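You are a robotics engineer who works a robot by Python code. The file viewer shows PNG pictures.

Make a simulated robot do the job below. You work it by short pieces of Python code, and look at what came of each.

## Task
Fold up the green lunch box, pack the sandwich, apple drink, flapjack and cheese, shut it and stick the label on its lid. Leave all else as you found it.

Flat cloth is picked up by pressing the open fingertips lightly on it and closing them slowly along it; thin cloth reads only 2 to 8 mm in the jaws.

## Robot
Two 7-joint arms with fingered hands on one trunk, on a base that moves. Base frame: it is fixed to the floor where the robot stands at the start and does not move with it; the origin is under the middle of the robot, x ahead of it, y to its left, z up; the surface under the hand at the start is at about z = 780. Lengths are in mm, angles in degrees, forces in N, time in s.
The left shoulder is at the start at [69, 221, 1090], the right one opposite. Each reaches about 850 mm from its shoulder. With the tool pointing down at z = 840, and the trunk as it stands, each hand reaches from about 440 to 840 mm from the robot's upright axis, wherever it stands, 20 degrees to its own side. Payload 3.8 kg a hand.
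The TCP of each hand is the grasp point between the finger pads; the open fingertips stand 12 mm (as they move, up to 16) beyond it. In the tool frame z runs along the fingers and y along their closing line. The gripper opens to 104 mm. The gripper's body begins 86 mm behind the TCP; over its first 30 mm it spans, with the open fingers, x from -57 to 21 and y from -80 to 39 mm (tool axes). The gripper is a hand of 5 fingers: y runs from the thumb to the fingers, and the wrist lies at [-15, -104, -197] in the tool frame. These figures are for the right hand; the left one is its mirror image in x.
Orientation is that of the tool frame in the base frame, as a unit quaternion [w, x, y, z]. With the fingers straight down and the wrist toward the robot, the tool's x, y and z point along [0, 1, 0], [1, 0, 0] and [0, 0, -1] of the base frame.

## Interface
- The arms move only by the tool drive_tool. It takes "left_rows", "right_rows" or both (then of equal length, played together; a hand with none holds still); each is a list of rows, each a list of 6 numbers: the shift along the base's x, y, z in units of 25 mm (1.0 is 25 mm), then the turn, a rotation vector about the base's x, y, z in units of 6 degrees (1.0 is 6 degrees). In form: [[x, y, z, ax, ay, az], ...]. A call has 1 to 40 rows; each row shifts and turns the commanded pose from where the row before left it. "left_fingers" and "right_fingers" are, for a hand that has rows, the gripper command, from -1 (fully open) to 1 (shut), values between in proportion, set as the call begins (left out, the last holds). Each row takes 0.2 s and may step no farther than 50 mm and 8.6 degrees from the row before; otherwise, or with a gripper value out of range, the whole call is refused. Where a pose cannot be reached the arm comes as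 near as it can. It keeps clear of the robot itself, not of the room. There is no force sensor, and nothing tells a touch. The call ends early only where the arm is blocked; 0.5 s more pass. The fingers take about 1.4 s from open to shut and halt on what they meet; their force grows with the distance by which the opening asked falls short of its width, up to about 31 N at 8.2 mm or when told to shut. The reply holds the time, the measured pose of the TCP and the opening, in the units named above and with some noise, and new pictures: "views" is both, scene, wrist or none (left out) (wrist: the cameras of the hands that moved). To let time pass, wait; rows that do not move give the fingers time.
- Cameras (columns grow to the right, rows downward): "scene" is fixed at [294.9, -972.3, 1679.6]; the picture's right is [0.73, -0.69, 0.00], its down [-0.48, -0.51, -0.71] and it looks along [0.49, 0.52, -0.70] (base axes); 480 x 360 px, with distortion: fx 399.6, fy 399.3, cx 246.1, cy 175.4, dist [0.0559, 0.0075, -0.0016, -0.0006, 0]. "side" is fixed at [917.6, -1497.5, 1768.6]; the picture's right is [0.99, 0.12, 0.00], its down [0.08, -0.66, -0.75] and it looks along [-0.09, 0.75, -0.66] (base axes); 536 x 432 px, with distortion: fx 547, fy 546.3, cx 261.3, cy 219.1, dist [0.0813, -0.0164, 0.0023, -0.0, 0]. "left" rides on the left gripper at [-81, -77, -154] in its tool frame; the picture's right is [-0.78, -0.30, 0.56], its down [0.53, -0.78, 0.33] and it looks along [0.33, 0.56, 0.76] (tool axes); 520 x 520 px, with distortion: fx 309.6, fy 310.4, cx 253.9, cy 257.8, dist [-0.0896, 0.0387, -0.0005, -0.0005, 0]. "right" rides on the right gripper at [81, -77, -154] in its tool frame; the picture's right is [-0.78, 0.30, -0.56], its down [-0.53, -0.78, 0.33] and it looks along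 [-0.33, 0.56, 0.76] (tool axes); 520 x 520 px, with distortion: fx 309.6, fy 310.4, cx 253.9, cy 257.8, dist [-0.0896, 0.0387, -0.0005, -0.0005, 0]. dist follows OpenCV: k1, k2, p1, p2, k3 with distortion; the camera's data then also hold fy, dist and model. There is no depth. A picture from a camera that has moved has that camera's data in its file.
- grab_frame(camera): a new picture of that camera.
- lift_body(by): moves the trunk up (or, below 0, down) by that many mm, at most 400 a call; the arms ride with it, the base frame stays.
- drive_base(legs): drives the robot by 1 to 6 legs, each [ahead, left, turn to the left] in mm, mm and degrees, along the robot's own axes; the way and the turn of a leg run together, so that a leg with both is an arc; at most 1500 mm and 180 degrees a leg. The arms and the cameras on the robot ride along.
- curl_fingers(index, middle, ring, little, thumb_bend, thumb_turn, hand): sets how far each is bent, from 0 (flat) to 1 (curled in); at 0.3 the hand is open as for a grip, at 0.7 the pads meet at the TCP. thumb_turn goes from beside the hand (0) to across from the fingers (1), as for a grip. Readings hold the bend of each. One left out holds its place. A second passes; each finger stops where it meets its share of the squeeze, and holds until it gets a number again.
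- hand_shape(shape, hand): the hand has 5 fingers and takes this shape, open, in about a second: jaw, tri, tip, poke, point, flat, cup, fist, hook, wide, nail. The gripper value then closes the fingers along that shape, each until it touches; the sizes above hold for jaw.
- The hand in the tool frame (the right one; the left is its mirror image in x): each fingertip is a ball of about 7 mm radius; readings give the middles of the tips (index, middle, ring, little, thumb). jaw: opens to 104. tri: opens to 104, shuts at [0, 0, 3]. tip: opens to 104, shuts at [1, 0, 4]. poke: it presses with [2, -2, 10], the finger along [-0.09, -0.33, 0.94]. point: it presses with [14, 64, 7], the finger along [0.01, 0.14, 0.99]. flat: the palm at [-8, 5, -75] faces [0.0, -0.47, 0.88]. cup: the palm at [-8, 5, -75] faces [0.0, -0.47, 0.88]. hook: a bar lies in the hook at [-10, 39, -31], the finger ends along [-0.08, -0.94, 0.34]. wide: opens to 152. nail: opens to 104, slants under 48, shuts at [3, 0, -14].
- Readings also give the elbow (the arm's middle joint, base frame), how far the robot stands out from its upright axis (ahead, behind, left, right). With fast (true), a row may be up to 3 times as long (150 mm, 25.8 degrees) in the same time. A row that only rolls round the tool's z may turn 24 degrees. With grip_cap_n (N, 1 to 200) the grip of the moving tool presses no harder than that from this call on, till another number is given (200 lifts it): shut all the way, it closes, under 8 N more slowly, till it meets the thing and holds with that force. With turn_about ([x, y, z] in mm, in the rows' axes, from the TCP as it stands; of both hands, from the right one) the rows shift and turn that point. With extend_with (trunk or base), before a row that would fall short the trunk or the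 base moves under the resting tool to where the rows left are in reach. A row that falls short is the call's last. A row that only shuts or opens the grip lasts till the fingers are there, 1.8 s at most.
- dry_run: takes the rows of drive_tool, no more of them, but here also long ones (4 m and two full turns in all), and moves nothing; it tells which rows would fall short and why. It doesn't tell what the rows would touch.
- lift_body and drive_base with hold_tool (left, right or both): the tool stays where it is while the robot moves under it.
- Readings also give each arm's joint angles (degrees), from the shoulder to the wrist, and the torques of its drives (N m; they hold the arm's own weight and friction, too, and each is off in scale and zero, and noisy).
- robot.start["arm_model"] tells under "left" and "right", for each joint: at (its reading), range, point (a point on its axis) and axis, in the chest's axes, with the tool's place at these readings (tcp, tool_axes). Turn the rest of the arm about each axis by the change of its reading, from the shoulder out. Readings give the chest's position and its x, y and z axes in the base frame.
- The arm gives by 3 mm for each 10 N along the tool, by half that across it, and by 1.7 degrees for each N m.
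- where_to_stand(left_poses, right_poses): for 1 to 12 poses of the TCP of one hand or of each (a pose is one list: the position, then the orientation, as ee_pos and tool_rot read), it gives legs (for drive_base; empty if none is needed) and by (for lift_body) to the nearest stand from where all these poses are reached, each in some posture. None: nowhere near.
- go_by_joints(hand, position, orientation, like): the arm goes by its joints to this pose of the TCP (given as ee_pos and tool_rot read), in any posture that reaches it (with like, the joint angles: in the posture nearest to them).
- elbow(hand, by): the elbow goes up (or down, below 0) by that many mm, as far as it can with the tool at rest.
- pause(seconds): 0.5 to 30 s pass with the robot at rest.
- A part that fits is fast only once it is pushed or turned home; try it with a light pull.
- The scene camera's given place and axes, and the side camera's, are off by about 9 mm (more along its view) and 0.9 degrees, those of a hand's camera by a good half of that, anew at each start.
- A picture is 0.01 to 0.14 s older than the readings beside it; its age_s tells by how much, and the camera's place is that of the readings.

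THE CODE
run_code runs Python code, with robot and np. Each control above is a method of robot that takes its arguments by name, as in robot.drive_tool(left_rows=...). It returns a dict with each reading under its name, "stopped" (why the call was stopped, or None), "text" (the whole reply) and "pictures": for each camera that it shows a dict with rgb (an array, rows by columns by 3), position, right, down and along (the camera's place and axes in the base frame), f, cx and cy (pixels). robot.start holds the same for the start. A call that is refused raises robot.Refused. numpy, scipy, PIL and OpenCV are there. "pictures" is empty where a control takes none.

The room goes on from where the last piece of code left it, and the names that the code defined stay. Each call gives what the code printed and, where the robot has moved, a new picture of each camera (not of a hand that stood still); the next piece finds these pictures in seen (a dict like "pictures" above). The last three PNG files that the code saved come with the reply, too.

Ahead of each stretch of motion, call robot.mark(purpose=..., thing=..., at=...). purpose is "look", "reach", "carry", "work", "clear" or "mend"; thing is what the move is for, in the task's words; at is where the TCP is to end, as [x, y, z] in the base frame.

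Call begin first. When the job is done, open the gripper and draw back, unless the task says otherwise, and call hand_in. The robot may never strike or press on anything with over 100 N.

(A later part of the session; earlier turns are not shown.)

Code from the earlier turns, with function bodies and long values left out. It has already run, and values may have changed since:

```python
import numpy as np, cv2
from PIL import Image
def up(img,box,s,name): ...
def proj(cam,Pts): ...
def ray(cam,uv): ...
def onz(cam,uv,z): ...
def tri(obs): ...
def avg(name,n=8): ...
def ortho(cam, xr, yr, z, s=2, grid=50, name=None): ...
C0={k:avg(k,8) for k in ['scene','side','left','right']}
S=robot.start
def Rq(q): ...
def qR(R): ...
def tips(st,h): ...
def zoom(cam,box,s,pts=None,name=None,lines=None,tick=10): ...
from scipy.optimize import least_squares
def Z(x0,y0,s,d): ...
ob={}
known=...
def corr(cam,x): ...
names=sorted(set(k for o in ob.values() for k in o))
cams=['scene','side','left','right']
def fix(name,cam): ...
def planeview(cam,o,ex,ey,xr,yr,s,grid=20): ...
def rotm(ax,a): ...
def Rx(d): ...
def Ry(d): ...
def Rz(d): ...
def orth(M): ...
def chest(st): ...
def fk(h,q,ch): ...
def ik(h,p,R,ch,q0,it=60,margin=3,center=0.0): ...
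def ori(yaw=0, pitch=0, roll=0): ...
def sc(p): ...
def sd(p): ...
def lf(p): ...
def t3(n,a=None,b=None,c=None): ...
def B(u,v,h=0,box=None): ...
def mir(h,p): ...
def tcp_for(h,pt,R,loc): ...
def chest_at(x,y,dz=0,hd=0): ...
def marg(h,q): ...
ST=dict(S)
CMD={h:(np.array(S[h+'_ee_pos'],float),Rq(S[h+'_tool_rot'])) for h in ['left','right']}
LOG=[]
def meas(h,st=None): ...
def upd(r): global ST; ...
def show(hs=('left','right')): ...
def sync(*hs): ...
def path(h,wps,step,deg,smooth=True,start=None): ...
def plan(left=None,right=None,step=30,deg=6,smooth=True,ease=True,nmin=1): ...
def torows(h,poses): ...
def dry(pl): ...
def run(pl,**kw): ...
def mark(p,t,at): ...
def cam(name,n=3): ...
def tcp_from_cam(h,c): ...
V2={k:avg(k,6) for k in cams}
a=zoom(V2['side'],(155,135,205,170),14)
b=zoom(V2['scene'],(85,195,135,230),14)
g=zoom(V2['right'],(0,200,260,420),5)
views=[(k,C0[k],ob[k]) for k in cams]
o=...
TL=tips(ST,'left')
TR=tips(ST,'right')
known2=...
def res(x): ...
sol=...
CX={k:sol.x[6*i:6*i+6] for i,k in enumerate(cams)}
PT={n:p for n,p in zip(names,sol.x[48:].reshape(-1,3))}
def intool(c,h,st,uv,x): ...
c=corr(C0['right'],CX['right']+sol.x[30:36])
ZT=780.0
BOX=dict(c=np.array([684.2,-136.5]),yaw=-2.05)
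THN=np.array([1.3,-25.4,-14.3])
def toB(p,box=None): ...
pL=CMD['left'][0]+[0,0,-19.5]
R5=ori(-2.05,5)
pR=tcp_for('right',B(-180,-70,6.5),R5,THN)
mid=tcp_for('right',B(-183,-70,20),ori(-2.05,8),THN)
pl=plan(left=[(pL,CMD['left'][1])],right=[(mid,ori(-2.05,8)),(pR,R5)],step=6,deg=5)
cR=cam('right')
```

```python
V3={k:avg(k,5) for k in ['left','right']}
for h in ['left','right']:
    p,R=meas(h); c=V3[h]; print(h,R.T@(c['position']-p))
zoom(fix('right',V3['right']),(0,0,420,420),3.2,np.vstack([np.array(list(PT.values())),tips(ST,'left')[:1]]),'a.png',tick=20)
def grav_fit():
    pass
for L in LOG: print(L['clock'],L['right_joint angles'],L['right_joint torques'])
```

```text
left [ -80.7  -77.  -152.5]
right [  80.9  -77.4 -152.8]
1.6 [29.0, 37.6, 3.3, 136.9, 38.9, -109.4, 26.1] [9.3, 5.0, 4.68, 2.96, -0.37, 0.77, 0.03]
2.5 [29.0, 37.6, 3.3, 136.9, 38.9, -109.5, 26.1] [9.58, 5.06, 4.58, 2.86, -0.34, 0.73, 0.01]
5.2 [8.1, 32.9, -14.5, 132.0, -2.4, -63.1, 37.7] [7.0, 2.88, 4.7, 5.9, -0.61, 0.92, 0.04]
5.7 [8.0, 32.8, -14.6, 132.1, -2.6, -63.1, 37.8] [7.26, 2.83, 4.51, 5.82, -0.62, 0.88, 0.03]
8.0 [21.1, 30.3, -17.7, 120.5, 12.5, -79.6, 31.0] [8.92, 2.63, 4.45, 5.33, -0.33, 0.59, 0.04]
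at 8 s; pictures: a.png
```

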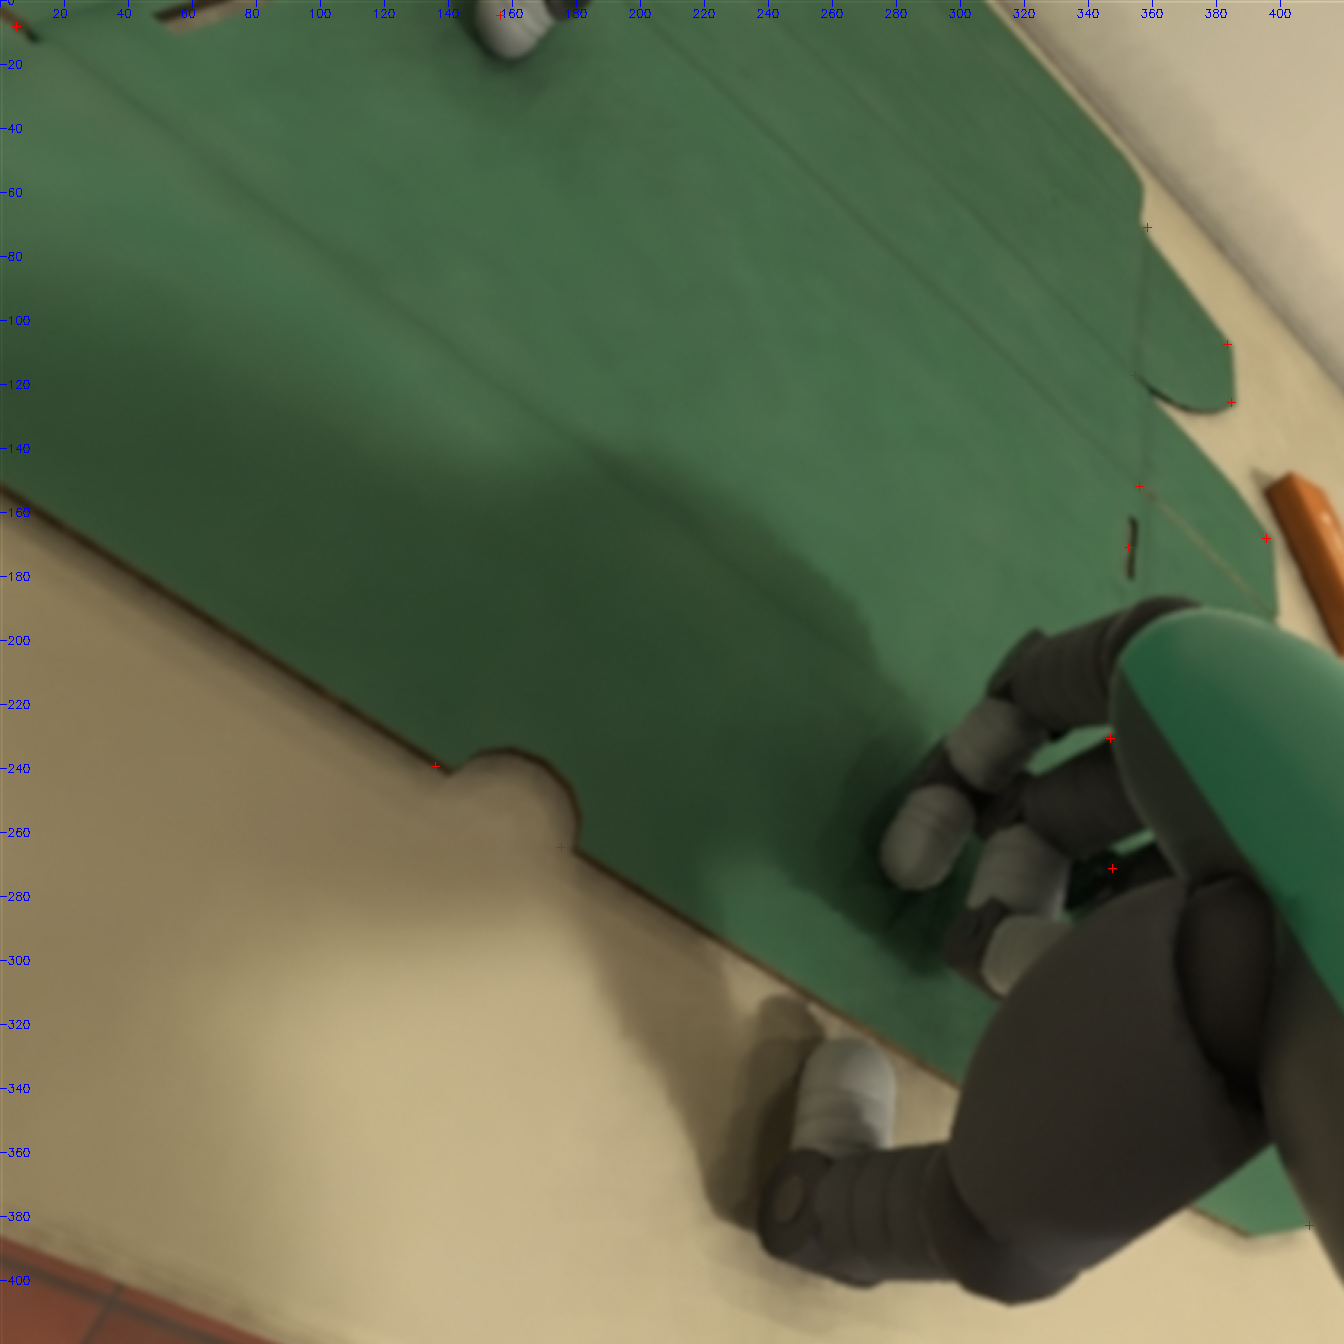

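```python
R6=ori(-2.05,6.5)
p1=tcp_for('right',B(-175,-70,4.8),R6,THN); p2=tcp_for('right',B(-164,-70,4.8),R6,THN)
mark('work','green lunch box, front wall',p2)
r=run(plan(right=[(p1,R6),(p2,R6)],step=4,deg=3,ease=False)); show(); print(ST['right_fingertips'])
print(toB(tips(ST,'left')[0]),toB(tips(ST,'right')[[0,4]]))
cR=cam('right'); zoom(cR,(150,220,400,470),5,tips(ST,'right'),'a.png')
```

```text
left tcp [698.4 -40.1 794.4] err [ 2.1 -1.   7.2] rot err [-0.1 -0.5  0. ] w 0.0 poke bend [0.71, 0.93, 0.95, 0.96, 1.0, 1.0] 
   q [72.7, -1.1, -46.1, 48.9, 36.0, -60.7, 5.0] tq [13.11, -2.07, 1.9, 3.19, 0.2, -0.14, 0.0] elb [332.5, 192.0, 966.0]
right tcp [ 540.3 -202.1  775.7] err [-4.3  0.7  2.2] rot err [-0.1 -0.2  0.2] w 34.1 nail bend [0.68, 0.93, 0.95, 0.96, 0.47, 1.0] 
   q [22.6, 29.7, -17.9, 118.2, 12.4, -77.8, 30.4] tq [9.25, 2.66, 4.16, 3.84, -0.42, 1.23, 0.06] elb [145.7, -359.8, 840.4]
[[2.5, 23.3, -13.4], [-9.1, -3.9, -46.3], [-24.2, -7.0, -55.1], [-36.4, -8.2, -61.5], [0.8, -25.7, -14.8]]
[10.7 94.7 11.1] [[-119.9  -68.1   11.7]
 [-168.7  -70.     7.4]]
at 10 s; pictures: scene, right, side, a.png
```

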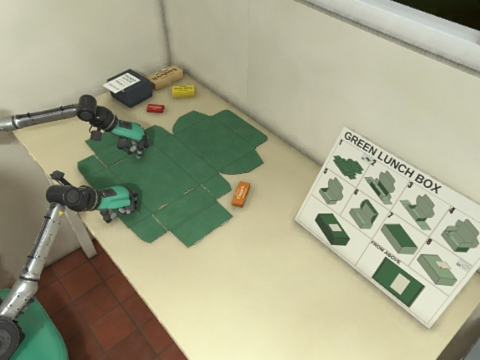

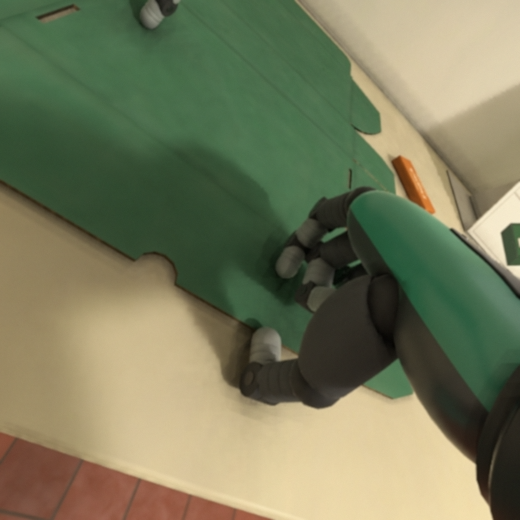

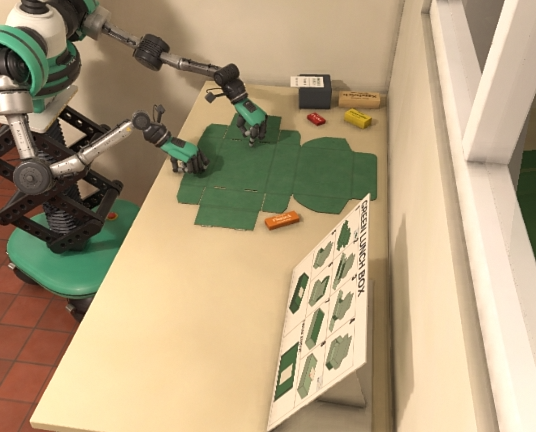

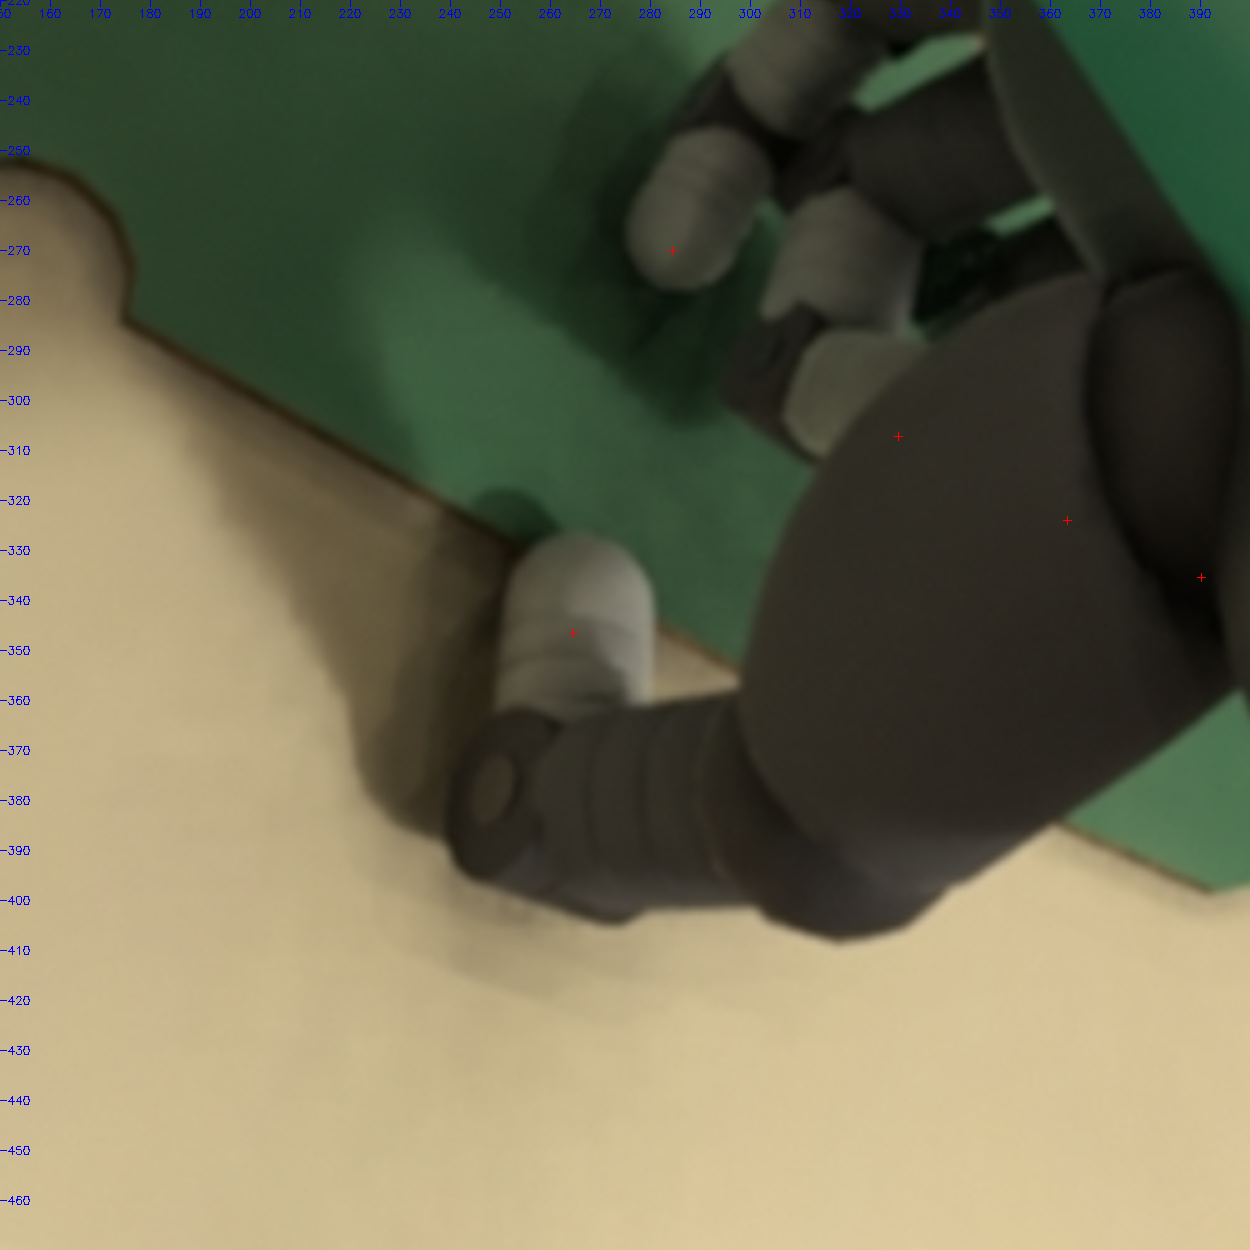

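```python
for n in names: print(n,toB(PT[n]))
c=fix('left',C0['left'])
for n,uv in dict(BLE2=(192,497),BLEroot=(320,396),BLEin=(200,650),FLE2=(620,1290),FLEroot=(862,1203),FLEin=(416,1103),strip0=(412,1086),strip1=(402,1080),stripB0=(204,655),stripB1=(203,671),dustroot=(189,187),lidLT=(188,175),tuckroot=(192,165),tuck1=(160,122),tuck2=(180,78),d1=(230,406),d2=(283,395),slotF0=(583,757),slotF1=(653,853),tab0=(105,1063),tab1=(131,1141),wallcorner=(865,1208)).items():
    print(n,toB(onz(c,(230+uv[0]/4,20+uv[1]/4),782)[0]))
```

```text
BLE [145.9 211.    2.8]
BRE [ 146.8 -209.9    0.5]
FLE [-145.2  212.3    2. ]
FRE [-145.  -211.5    1.1]
LD [301.8 189.7   2.7]
LD2 [239.1 189.7   1.7]
LIB [ 81.5 292.6   2.4]
LIF [-79.5 293.1   1.3]
RD [ 302.7 -188.7    0.6]
RD2 [ 239.1 -189.4    0.4]
RIB [  80.  -292.6    1.7]
RIF [ -79.9 -293.6    2.7]
bLB [ 88.5 130.6   2.3]
bLF [-87.4 130.2   2.1]
bRB [  87.6 -130.     1.9]
bRF [ -87.7 -131.3    2.2]
lidLB [167.5 122.4   0.9]
lidRB [ 166.2 -123.7    1.7]
lidRT [ 332.6 -122.1    2.9]
nL [-163.2   11.     1.3]
nR [-163.6  -11.5    1.5]
sLB [ 46.3 126.9   1.9]
sLF [-46.  126.7   2. ]
sRB [  44.7 -126.6    2.3]
sRF [ -45.9 -126.5    2.1]
tc [-239.4  508.6    0.1]
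BLE2 [157.9 188.1   2. ]
BLEroot [159.3 130.4   2. ]
BLEin [ 91.1 211.2   2. ]
FLE2 [-157.9  187.1    2. ]
FLEroot [-163.   131.1    2. ]
FLEin [-92.2 212.2   2. ]
strip0 [-87.4 211.1   2. ]
strip1 [-84.4 212.9   2. ]
stripB0 [ 88.  210.7   2. ]
stripB1 [ 82.1 213.5   2. ]
dustroot [323.2 123.9   2. ]
lidLT [331.2 121.2   2. ]
tuckroot [335.4 117.4   2. ]
tuck1 [382.2 117.1   2. ]
tuck2 [400.6  98.3   2. ]
d1 [186.4 158.9   2. ]
d2 [172.4 140.7   2. ]
slotF0 [-27.4 127.8   2. ]
slotF1 [-63.4 126.8   2. ]
tab0 [-31.  296.7   2. ]
tab1 [-59.4 296.6   2. ]
wallcorner [-164.3  131.2    2. ]
at 10 s; pictures: none, as the robot has not moved
```

```python
from scipy import ndimage as ndi
UB,VB,HF,HB,DL,VL=87.8,130.6,76.5,78.7,166.0,123.0
U1=UB+HB; U2=U1+DL; VS=209.5; VI=216.0
PAN={'base':(None,None,None,[(-UB,-VB),(UB,-VB),(UB,VB),(-UB,VB)]),
 'F':('base',(-UB,0),(0,1),[(-UB,VB),(-UB-HF,VB),(-UB-HF,11.3),(-UB-HF+8,8),(-UB-HF+11,0),(-UB-HF+8,-8),(-UB-HF,-11.3),(-UB-HF,-VB),(-UB,-VB)]),
 'K':('base',(UB,0),(0,-1),[(UB,-VB),(U1,-VB),(U1,VB),(UB,VB)]),
 'lid':('K',(U1,0),(0,-1),[(U1,-VL),(U2,-VL),(U2,VL),(U1,VL)]),
 'tuck':('lid',(U2,0),(0,-1),[(U2,-117.3),(383,-117.3),(397,-111),(403,-97),(403,97),(397,111),(383,117.3),(U2,117.3)])}
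for sname,sg in (('L',1),('R',-1)):
    m=lambda L:[(u,sg*v) for u,v in L]
    PAN['eF'+sname]=('F',(0,sg*129),(sg,0),m([(-90.5,129),(-91.5,211.5),(-145.2,211.5),(-158,187.5),(-161.5,129)]))
    PAN['eK'+sname]=('K',(0,sg*129),(sg,0),m([(90.5,129),(91.5,211.5),(145.8,211.5),(158,187.5),(161.5,129)]))
    PAN['d'+sname]=('lid',(0,sg*VL),(sg,0),m([(168,VL),(174,141),(187,159),(209,177),(239,189.5),(302.3,189.5),(323,VL)]))
    PAN['S'+sname]=('base',(0,sg*VB),(sg,0),m([(-87.5,VB),(-87.5,VS),(87.5,VS),(87.5,VB)]))
    PAN['t'+sname]=('S'+sname,(0,sg*VS),(sg,0),m([(-83,VS),(-83,VI),(83,VI),(83,VS)]))
    PAN['I'+sname]=('t'+sname,(0,sg*VI),(sg,0),m([(-82.5,VI),(-80.2,293),(80.2,293),(82.5,VI)]))
G=dict(x=684.2,y=-136.5,z=781.5,yaw=-2.05,rx=0,ry=0,**{k:0.0 for k in PAN if k!='base'})
def frames(g):
    Fm={'base':(Rz(g['yaw'])@Ry(g['ry'])@Rx(g['rx']),np.array([g['x'],g['y'],g['z']]))}
    for k,(par,o,ax,poly) in PAN.items():
        if par is None: continue
        R,t=Fm[par]; Ri=rotm([ax[0],ax[1],0],np.radians(g[k])); o3=np.array([o[0],o[1],0.])
        Fm[k]=(R@Ri,t+R@(o3-Ri@o3))
    return Fm
def PP(g,k,u,v,n=0):
    R,t=frames(g)[k]; return t+R@np.array([u,v,n],float)
def polys(g):
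    Fm=frames(g); return {k:np.array([[u,v,0] for u,v in PAN[k][3]])@Fm[k][0].T+Fm[k][1] for k in PAN}
def outl(g): return [np.vstack([p,p[:1]]) for p in polys(g).values()]
def setbox(g):
    BOX['c']=np.array([g['x'],g['y']]); BOX['yaw']=g['yaw']
def green(rgb):
    a=rgb.astype(float)+2; return np.clip((a[...,1]/a[...,0]-1.05)/0.3,0,1)
def sil(c,g,ss=3):
    H,W=c['rgb'].shape[:2]; im=np.zeros((H*ss,W*ss),np.uint8)
    for P_ in polys(g).values():
        Q=np.vstack([P_,P_[:1]]); Ld=np.concatenate([np.linspace(Q[i],Q[i+1],5)[:-1] for i in range(len(P_))])
        q=proj(c,Ld); q=q[q[:,0]>-5000]
        if len(q)>2: cv2.fillPoly(im,[np.int32(((q+0.5)*ss-0.5)*16)],255,cv2.LINE_8,4)
    return cv2.resize(im,(W,H),interpolation=cv2.INTER_AREA)/255.
def tableish(rgb):
    a=rgb.astype(float); return (a[...,0]>a[...,1]*0.99)&(a[...,0]>a[...,2]*1.17)&(a[...,0]>85)
def fit(cs,g,keys,it=4,rad=4,prior=None,verbose=True,picks=None):
    # match the model's outline to green/background edges; picks: (cam,panel,(u,v),(px,py))
    g=dict(g); g0=dict(g)
    for n_ in range(it):
        M=[]; Fm=frames(g)
        for c in cs:
            sl=sil(c,g,2); a=c['rgb'].astype(float); gr=a[...,1]-a[...,0]; tb=tableish(c['rgb']).astype(float); H,W=sl.shape
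            f=lambda I,q:ndi.map_coordinates(I,[q[...,1],q[...,0]],order=1,mode='nearest')
            for k in PAN:
                Q=np.array([[u,v,0] for u,v in PAN[k][3]+PAN[k][3][:1]],float); R,t=Fm[k]
                for i in range(len(Q)-1):
                    L=np.linalg.norm(Q[i+1]-Q[i]); m=int(L/9)
                    if m<1: continue
                    pl_=np.linspace(Q[i],Q[i+1],m+2)[1:-1]; q=proj(c,pl_@R.T+t); d=proj(c,(pl_+(Q[i+1]-Q[i])/L)@R.T+t)-q
                    for j in range(m):
                        if not(5<q[j,0]<W-5 and 5<q[j,1]<H-5) or np.linalg.norm(d[j])<1e-3: continue
                        nn=np.array([-d[j,1],d[j,0]])/np.linalg.norm(d[j]); s1,s2=f(sl,np.array([q[j]+2.5*nn,q[j]-2.5*nn]))
                        if abs(s1-s2)<0.9: continue
                        if s1>s2: nn=-nn
                        ts=np.arange(-rad-2,rad+2.01,0.25); line=q[j]+ts[:,None]*nn; v=f(a[...,0],line)
                        dv=np.gradient(ndi.gaussian_filter1d(v,2)); dv[:8]=0;dv[-8:]=0; jj=dv.argmax()
                        if dv[jj]<2.5 or f(gr,line[[jj-8]])[0]<8 or f(tb,line[[jj+8]])[0]<0.5: continue
                        M.append((c,k,pl_[j],line[jj],nn))
        def rs(x):
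            gg=dict(g); gg.update(zip(keys,x)); Fm=frames(gg); r=[]
            for c in cs:
                mm=[m for m in M if m[0] is c]
                if mm:
                    P_=np.array([Fm[m[1]][0]@m[2]+Fm[m[1]][1] for m in mm]); r+=list(((proj(c,P_)-np.array([m[3] for m in mm]))*np.array([m[4] for m in mm])).sum(1)*c.get('w',1))
            for c,k,uv,px in (picks or []): r+=list(2*(proj(c,Fm[k][0]@np.array([uv[0],uv[1],0.])+Fm[k][1])-np.array(px)))
            r+=[(gg[k]-g0[k])/(prior or {}).get(k,30) for k in keys]
            return np.array(r)
        s_=least_squares(rs,[g[k] for k in keys],loss='cauchy',f_scale=0.8); g.update(zip(keys,map(float,s_.x)))
    if verbose: print(len(M),'edge pts, med',np.median(np.abs(s_.fun)).round(2),{k:round(g[k],1) for k in keys})
    return g
cs0=[fix(k,C0[k]) for k in ['scene','side']]
G0=fit(cs0,G,['x','y','z','yaw'])
cs=[cam('scene'),cam('side')]
G=fit(cs,dict(G0,yaw=0,x=688),['x','y','yaw'],it=5)
cR=cam('right'); cL=cam('left')
a=zoom(cs[0],(65,100,280,260),4,lines=outl(G)); b=zoom(cs[1],(165,90,390,250),4,lines=outl(G))
Image.fromarray(np.hstack([a,b])).save('a.png'); zoom(cR,(0,0,440,440),2.5,lines=outl(G),name='b.png',tick=20)
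```

```text
440 edge pts, med 0.25 {'x': 684.4, 'y': -138.2, 'z': 783.4, 'yaw': -2.1}
398 edge pts, med 0.25 {'x': 686.8, 'y': -139.4, 'yaw': -1.4}
at 10 s; pictures: a.png, b.png
```

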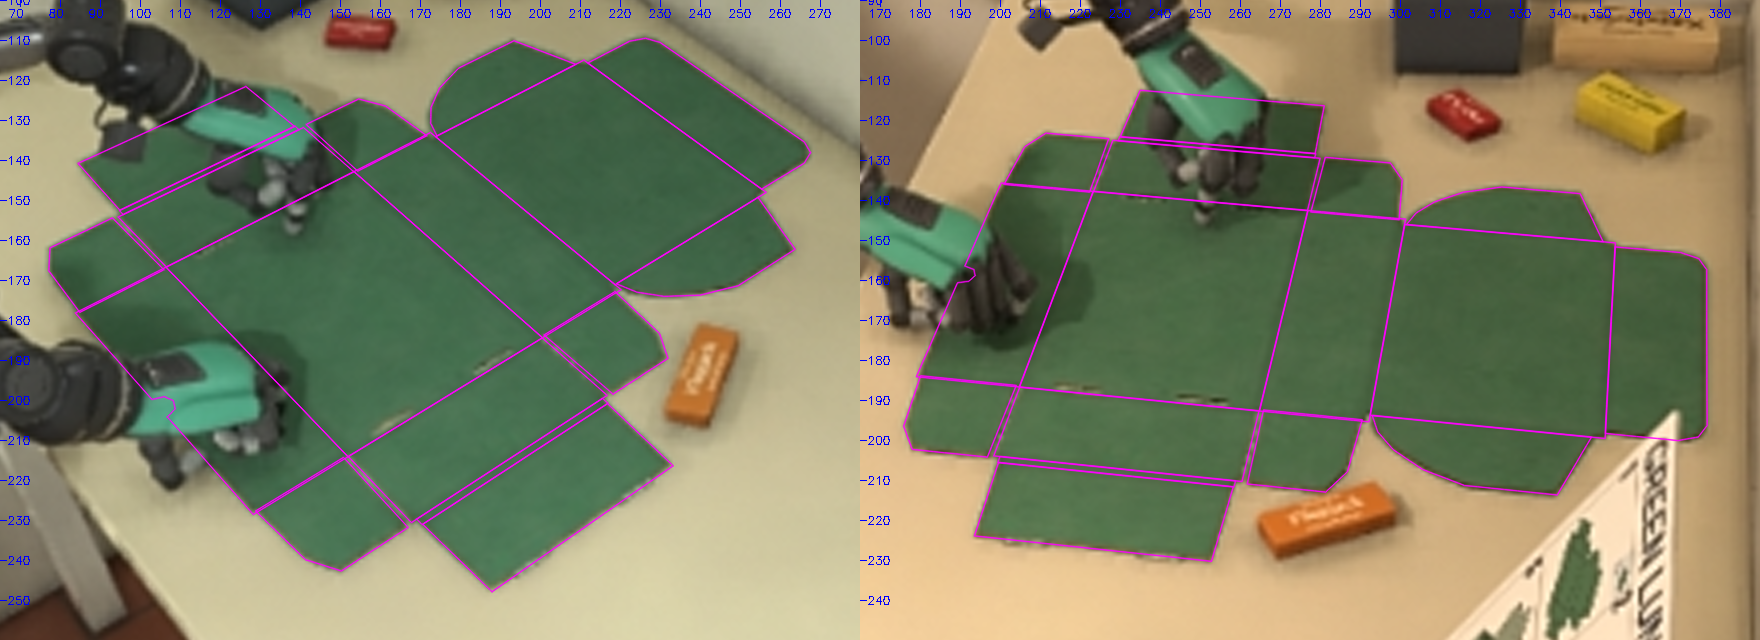

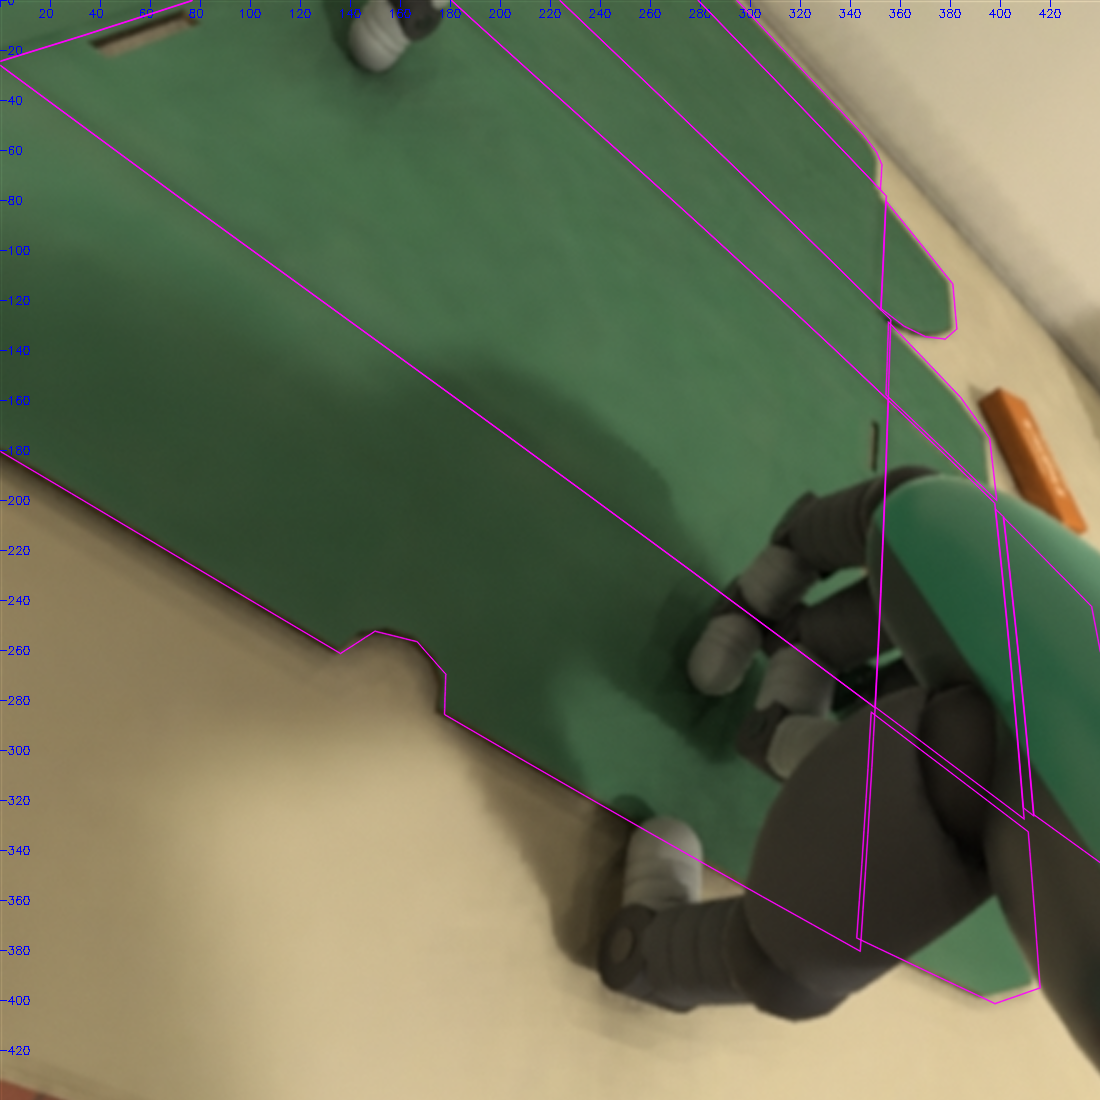

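```python
G=fit(cs,dict(G,z=782),['x','y','yaw']); setbox(G)
cmdth=CMD['right'][0]+CMD['right'][1]@THN; print(toB(cmdth),toB(tips(ST,'right')[4]))
def frontarc(th,rad,v=-68.5,off=(-6.5,6.0)):
    t=np.radians(th); return B(-UB-rad*np.cos(t)+off[0],v,1+rad*np.sin(t)+off[1])
w=[]
for th in [0,5,10,15,20,25]:
    R=ori(-2,6.5-0.4*th); w.append((tcp_for('right',frontarc(th,71.5)-[0,0,2*(th==0)],R,THN),R))
pL=CMD['left'][0]+[0,0,-4]
mark('work','green lunch box, front wall',w[-1][0])
r=run(plan(left=[(pL,CMD['left'][1])]+[(pL+[0,0,-0.01*i],CMD['left'][1]) for i in range(1,2)],right=w[:1],step=3,ease=False))
r=run(plan(right=w[1:],step=5,deg=3)); show(); print(ST['right_fingertips'])
print(toB(tips(ST,'left')[0]),toB(tips(ST,'right')[[0,4]]))
cR=cam('right'); zoom(cR,(0,100,440,470),3,lines=outl(G),name='a.png',tick=20)
```

```text
398 edge pts, med 0.25 {'x': 686.9, 'y': -138.0, 'yaw': -1.3}
[-167.6  -66.5    4.8] [-172.3  -66.5    7.4]
left tcp [699.7 -40.8 793.3] err [ 3.4 -1.7 10.1] rot err [-0.4 -0.6 -0.1] w 0.0 poke bend [0.7, 0.93, 0.95, 0.96, 1.0, 1.0] 
   q [72.6, -1.0, -46.0, 49.0, 36.1, -60.4, 4.9] tq [9.71, -1.23, 0.54, 1.32, -0.12, -0.68, -0.15] elb [331.8, 195.0, 963.2]
right tcp [ 552.3 -202.4  803.1] err [1.6 2.5 1.7] rot err [-0.1 -0.3 -0. ] w 32.8 nail bend [0.68, 0.93, 0.95, 0.96, 0.5, 1.0] 
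   q [34.5, 27.0, -18.2, 111.3, 20.3, -91.4, 26.8] tq [12.93, 1.79, 4.88, 4.84, -0.42, 0.74, 0.03] elb [195.3, -346.1, 854.6]
[[2.5, 23.3, -13.4], [-9.1, -3.9, -46.3], [-24.2, -7.0, -55.1], [-36.4, -8.2, -61.5], [2.0, -25.1, -14.6]]
[10.4 95.4 10. ] [[-109.   -65.3   35.2]
 [-157.3  -65.2   39.1]]
at 13 s; pictures: scene, right, side, a.png
```

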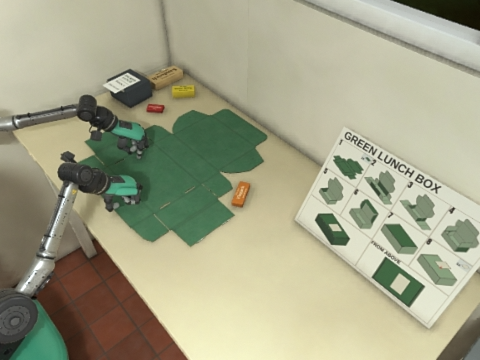

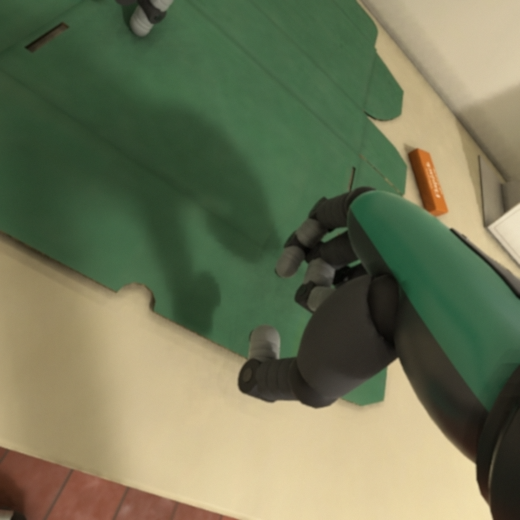

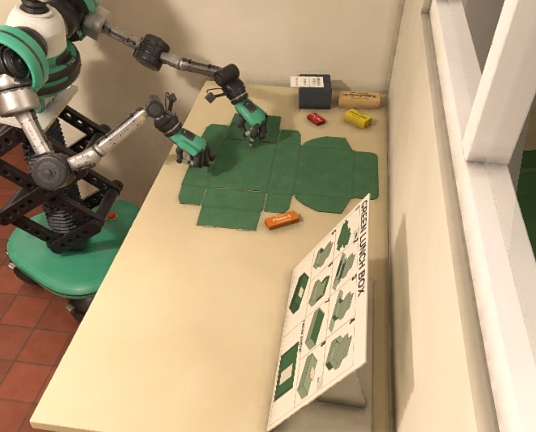

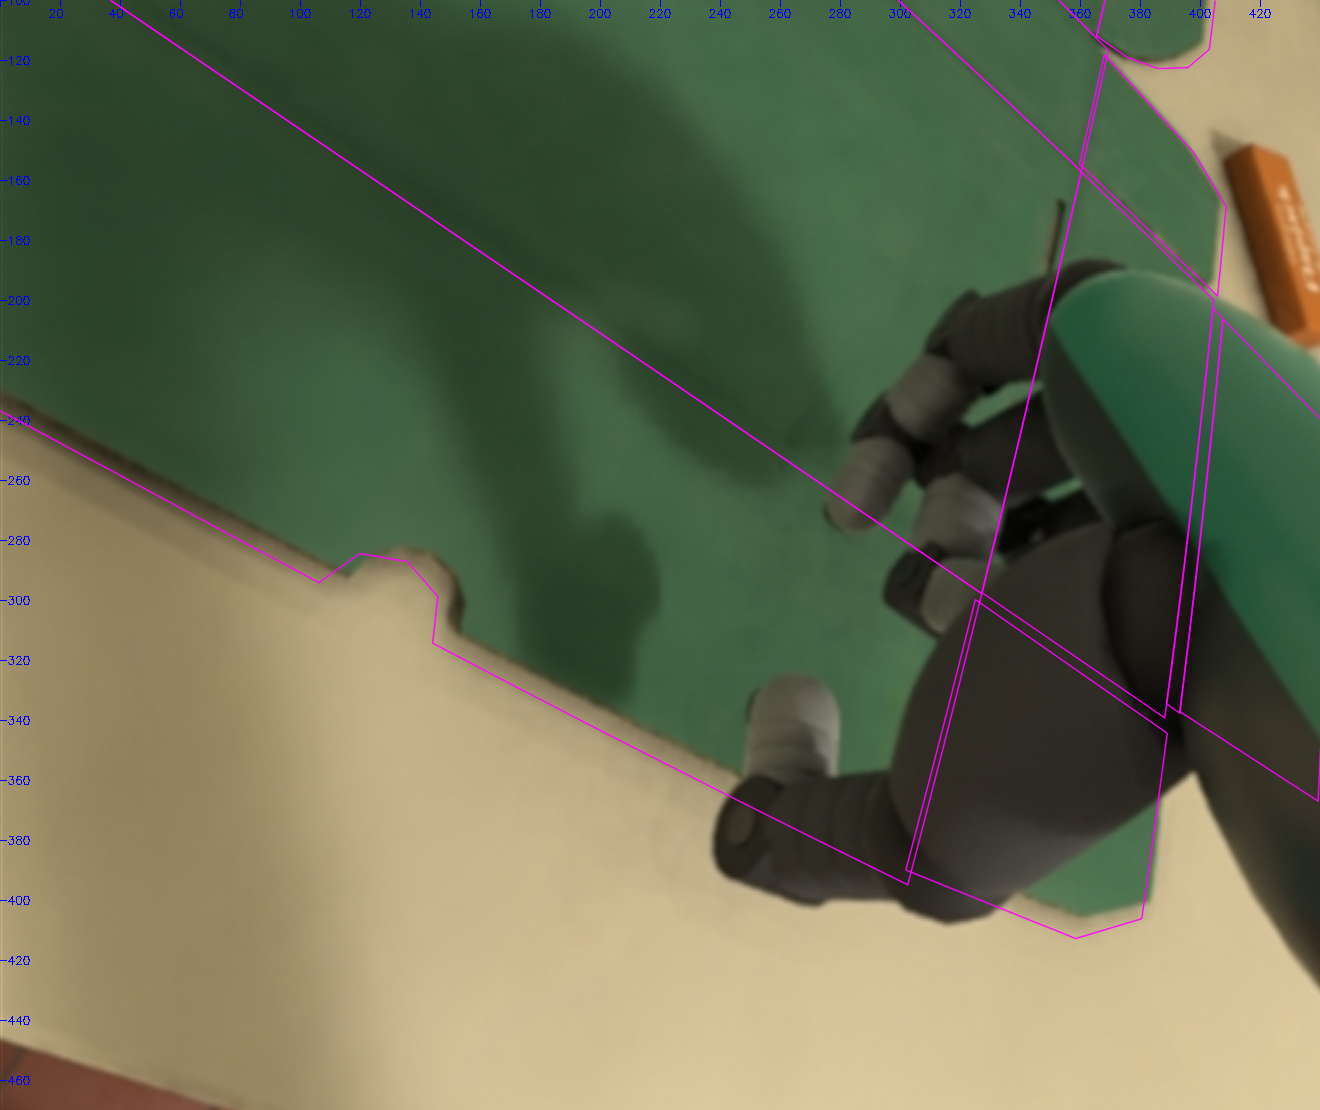

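```python
cs=[cam('scene'),cam('side')]; G=fit(cs,G,['x','y','yaw']); setbox(G)
R=ori(G['yaw'],12); p=tcp_for('right',B(-188,-40,28),R,[1,-38,-8])
mark('mend','green lunch box, front wall',p)
r=run(plan(right=[(p,R)],step=10,deg=5),right_fingers=-0.19); r=upd(robot.pause(seconds=0.5)); show(['right']); print(ST['right_fingertips'])
print(toB(tips(ST,'right')[[0,4]]))
cR=cam('right',5); zoom(cR,(190,230,350,440),6,tips(ST,'right'),'a.png')
```

```text
385 edge pts, med 0.25 {'x': 689.9, 'y': -138.3, 'yaw': -0.6}
right tcp [ 541.1 -175.9  809.7] err [0.7 1.9 1.6] rot err [-0.2 -0.3 -0.3] w 62.1 nail bend [0.49, 0.93, 0.95, 0.96, 0.38, 1.0] 
   q [23.9, 29.5, -20.9, 123.3, 8.2, -78.4, 33.3] tq [10.44, 1.81, 4.92, 5.22, -0.54, 0.8, 0.02] elb [148.4, -354.7, 839.5]
[[0.1, 37.5, -2.4], [-9.1, -3.9, -46.3], [-24.2, -7.0, -55.1], [-36.4, -8.2, -61.5], [-0.2, -39.1, -5.4]]
[[-112.3  -39.1   40. ]
 [-187.8  -39.1   26.7]]
at 15 s; pictures: scene, right, side, a.png
```

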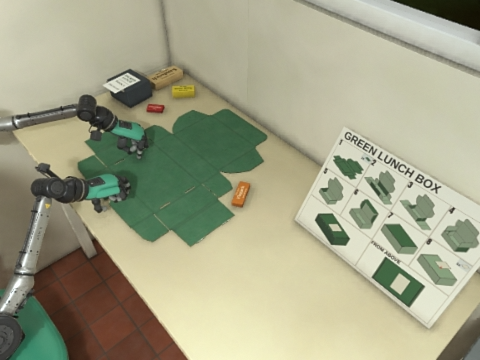

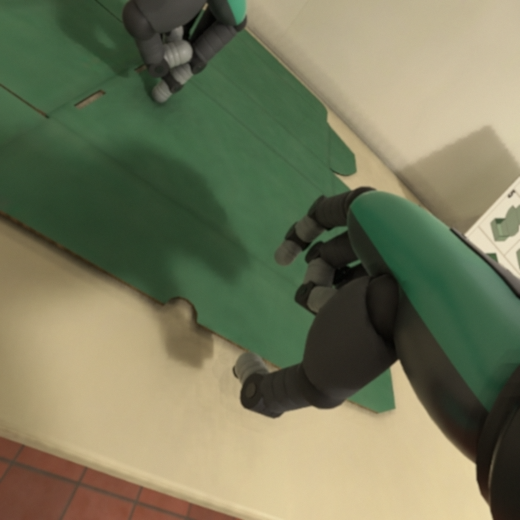

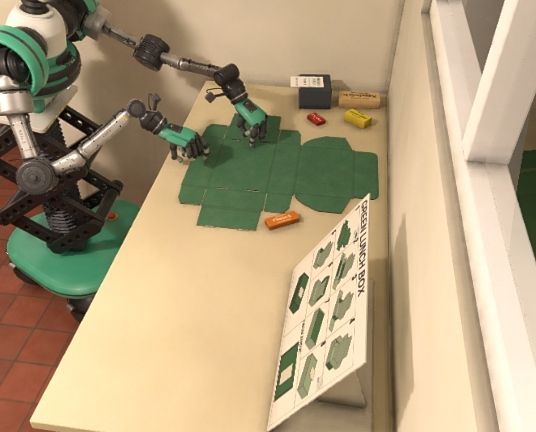

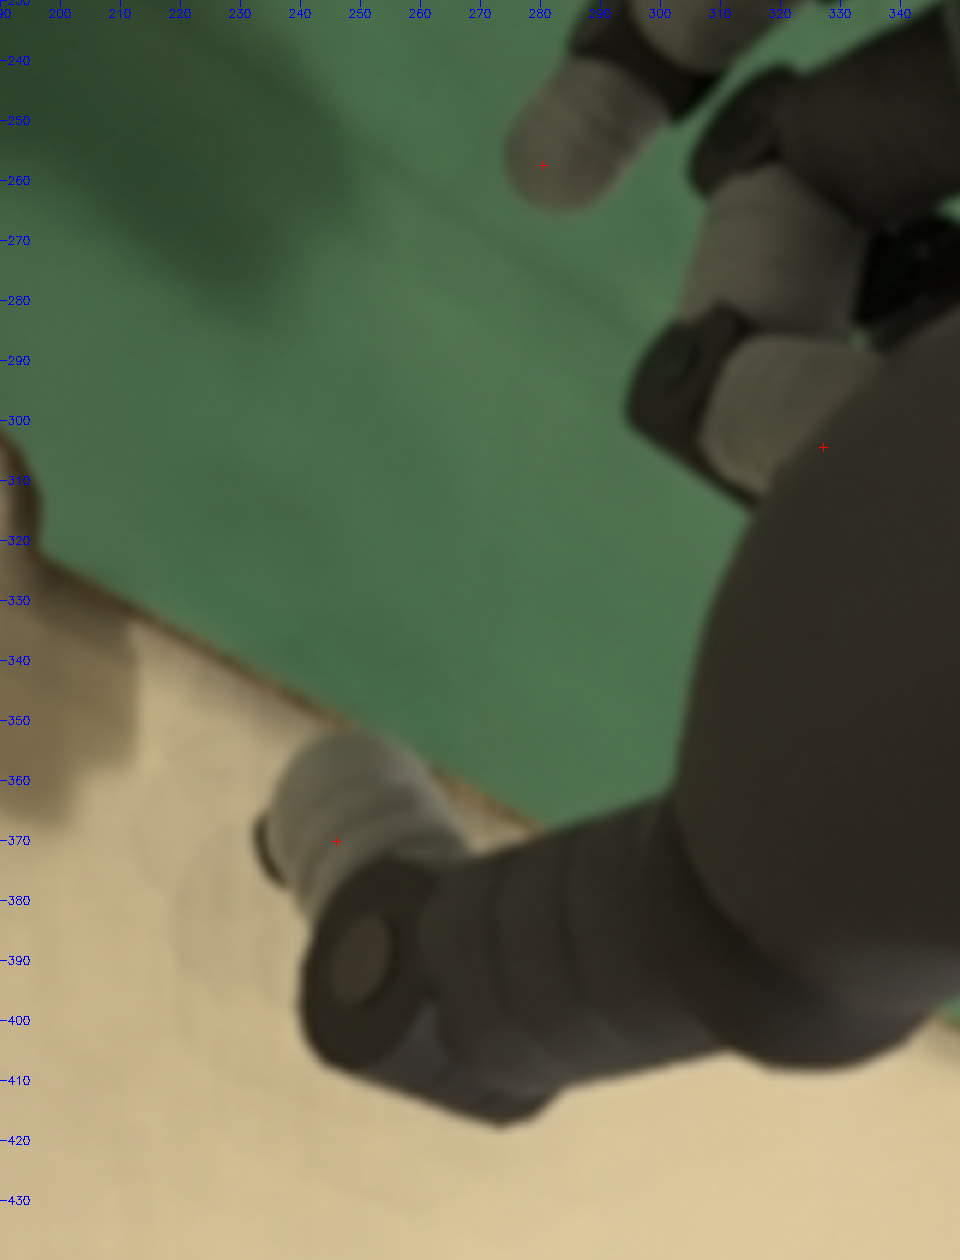

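```python
def camtool(h):
    s=-1 if h=='left' else 1
    c=dict(S['pictures'][h]); c['position']=np.array([81*s,-77,-154.]); c['along']=np.array([-0.3335*s,0.556,0.761]); c['right']=np.array([-0.7765,0.2955*s,-0.5565*s]); c['down']=np.cross(c['along'],c['right'])
    return c
ct=corr(camtool('right'),CX['right'])
data=[((0.4,-59.0,1.6),(229,404),(237,386.5)),((-0.2,-39.1,-5.4),(248.5,365.5),(250,389.5)),((1.3,-25.4,-14.3),(264.5,339),(246,374.5))]
def rs(x):
    c=corr(ct,np.r_[x[5:8],0,0,0]); r=list(x[5:8]/3)
    for i,(t,b,ip) in enumerate(data):
        a=np.radians(x[i]); t=np.array(t); d=np.array([0,np.sin(a),np.cos(a)])
        r+=list((proj(c,t+x[8]*d)-b)/1.5); r+=list((proj(c,t-x[3]*d+[x[4],0,0])-ip)/0.7)
    r.append((x[4]-9)/1.5); r.append(x[8]/3)
    return np.array(r)
s_=least_squares(rs,[-16,35,68,20,9,0,0,0,0]); print(s_.x,s_.fun)
c=corr(ct,np.r_[s_.x[5:8],0,0,0])
for i,pxs in enumerate([[(217,419),(218,416.5),(235,422.5)],[(234,366),(232.3,369),(237,378)],[(253,328.5),(248.7,334),(249,340)]]):
    a=np.radians(s_.x[i]); d=np.array([0,np.sin(a),np.cos(a)]); n=np.array([0,-np.cos(a),np.sin(a)]); t=np.array(data[i][0])
    for px in pxs:
        out=[]
        for xx in ([3,4.5,6] if px[0]!=235 else [-3,-4.5,-6]):
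            dr=ray(c,px)[0]; P_=c['position']+dr*(t[0]+xx-c['position'][0])/dr[0]-t; out.append((round(P_@d,1),round(P_@n,1)))
        print(i,px,'(along,back) for half-width 3,4.5,6:',[(float(a),float(b)) for a,b in out])
```

```text
[-19.7  34.5  70.7  21.9   8.1  -1.4   3.2   1.6   1. ] [-0.5  1.1  0.5 -1.6  2.7  5.3  0.8 -0.3  2.1 -4.3 -2.9 -0.3  1.  -0.1 -0.1 -0.6  0.3]
0 (217, 419) (along,back) for half-width 3,4.5,6: [(3.2, 6.0), (0.5, 7.2), (-2.2, 8.5)]
0 (218, 416.5) (along,back) for half-width 3,4.5,6: [(2.7, 4.9), (-0.0, 6.2), (-2.7, 7.4)]
0 (235, 422.5) (along,back) for half-width 3,4.5,6: [(-4.2, 7.5), (-1.8, 6.4), (0.6, 5.3)]
1 (234, 366) (along,back) for half-width 3,4.5,6: [(9.8, 5.3), (6.9, 4.3), (4.0, 3.2)]
1 (232.3, 369) (along,back) for half-width 3,4.5,6: [(9.5, 7.1), (6.6, 6.0), (3.7, 4.9)]
1 (237, 378) (along,back) for half-width 3,4.5,6: [(-0.5, 6.5), (-3.2, 5.5), (-5.9, 4.4)]
2 (253, 328.5) (along,back) for half-width 3,4.5,6: [(10.9, 7.2), (8.8, 5.0), (6.7, 2.7)]
2 (248.7, 334) (along,back) for half-width 3,4.5,6: [(9.0, 10.8), (7.0, 8.4), (4.9, 6.0)]
2 (249, 340) (along,back) for half-width 3,4.5,6: [(4.4, 9.6), (2.5, 7.2), (0.5, 4.9)]
at 15 s; pictures: none, as the robot has not moved
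```

```python
sync('right'); TH62=np.array([-0.2,-39.1,-5.4])
R=ori(G['yaw'],18)
w=[(tcp_for('right',B(u,-40,h),R,TH62),R) for u,h in [(-181,12),(-177,5.5),(-171,5.5),(-163,5.5)]]
mark('work','green lunch box, front wall',w[-1][0])
r=run(plan(right=w,step=5,deg=3)); show(); print(ST['right_fingertips'])
print(toB(tips(ST,'right')[[0,4]]))
cs=[cam('scene'),cam('side')]; g=fit(cs,G,['x','y','yaw'])
cR=cam('right',5); zoom(cR,(150,290,330,440),7,tips(ST,'right'),'a.png')
```

```text
left tcp [698.1 -39.2 793.1] err [ 1.8 -0.1  9.9] rot err [-0.5 -0.8 -0.1] w 0.0 poke bend [0.69, 0.93, 0.95, 0.96, 1.0, 1.0] 
   q [72.6, -0.9, -46.1, 49.2, 36.0, -60.5, 4.9] tq [10.42, -1.87, 1.11, 1.85, 0.06, -0.37, -0.02] elb [332.6, 195.4, 963.3]
right tcp [ 562.2 -177.2  796.8] err [-3.2 -0.4  4.4] rot err [-0.   0.5  0.2] w 61.9 nail bend [0.49, 0.93, 0.95, 0.96, 0.38, 1.0] 
   q [22.3, 29.2, -21.4, 119.5, 4.2, -68.9, 34.0] tq [7.69, 2.75, 3.39, 2.09, -0.33, 0.95, 0.03] elb [143.0, -355.5, 836.9]
[[0.1, 37.5, -2.4], [-9.1, -3.9, -46.3], [-24.2, -7.0, -55.1], [-36.4, -8.2, -61.5], [0.3, -40.1, -4.7]]
[[ -92.3  -39.9   30.4]
 [-167.   -40.1    9.2]]
397 edge pts, med 0.25 {'x': 690.8, 'y': -138.5, 'yaw': -0.5}
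at 17 s; pictures: scene, right, side, a.png
```

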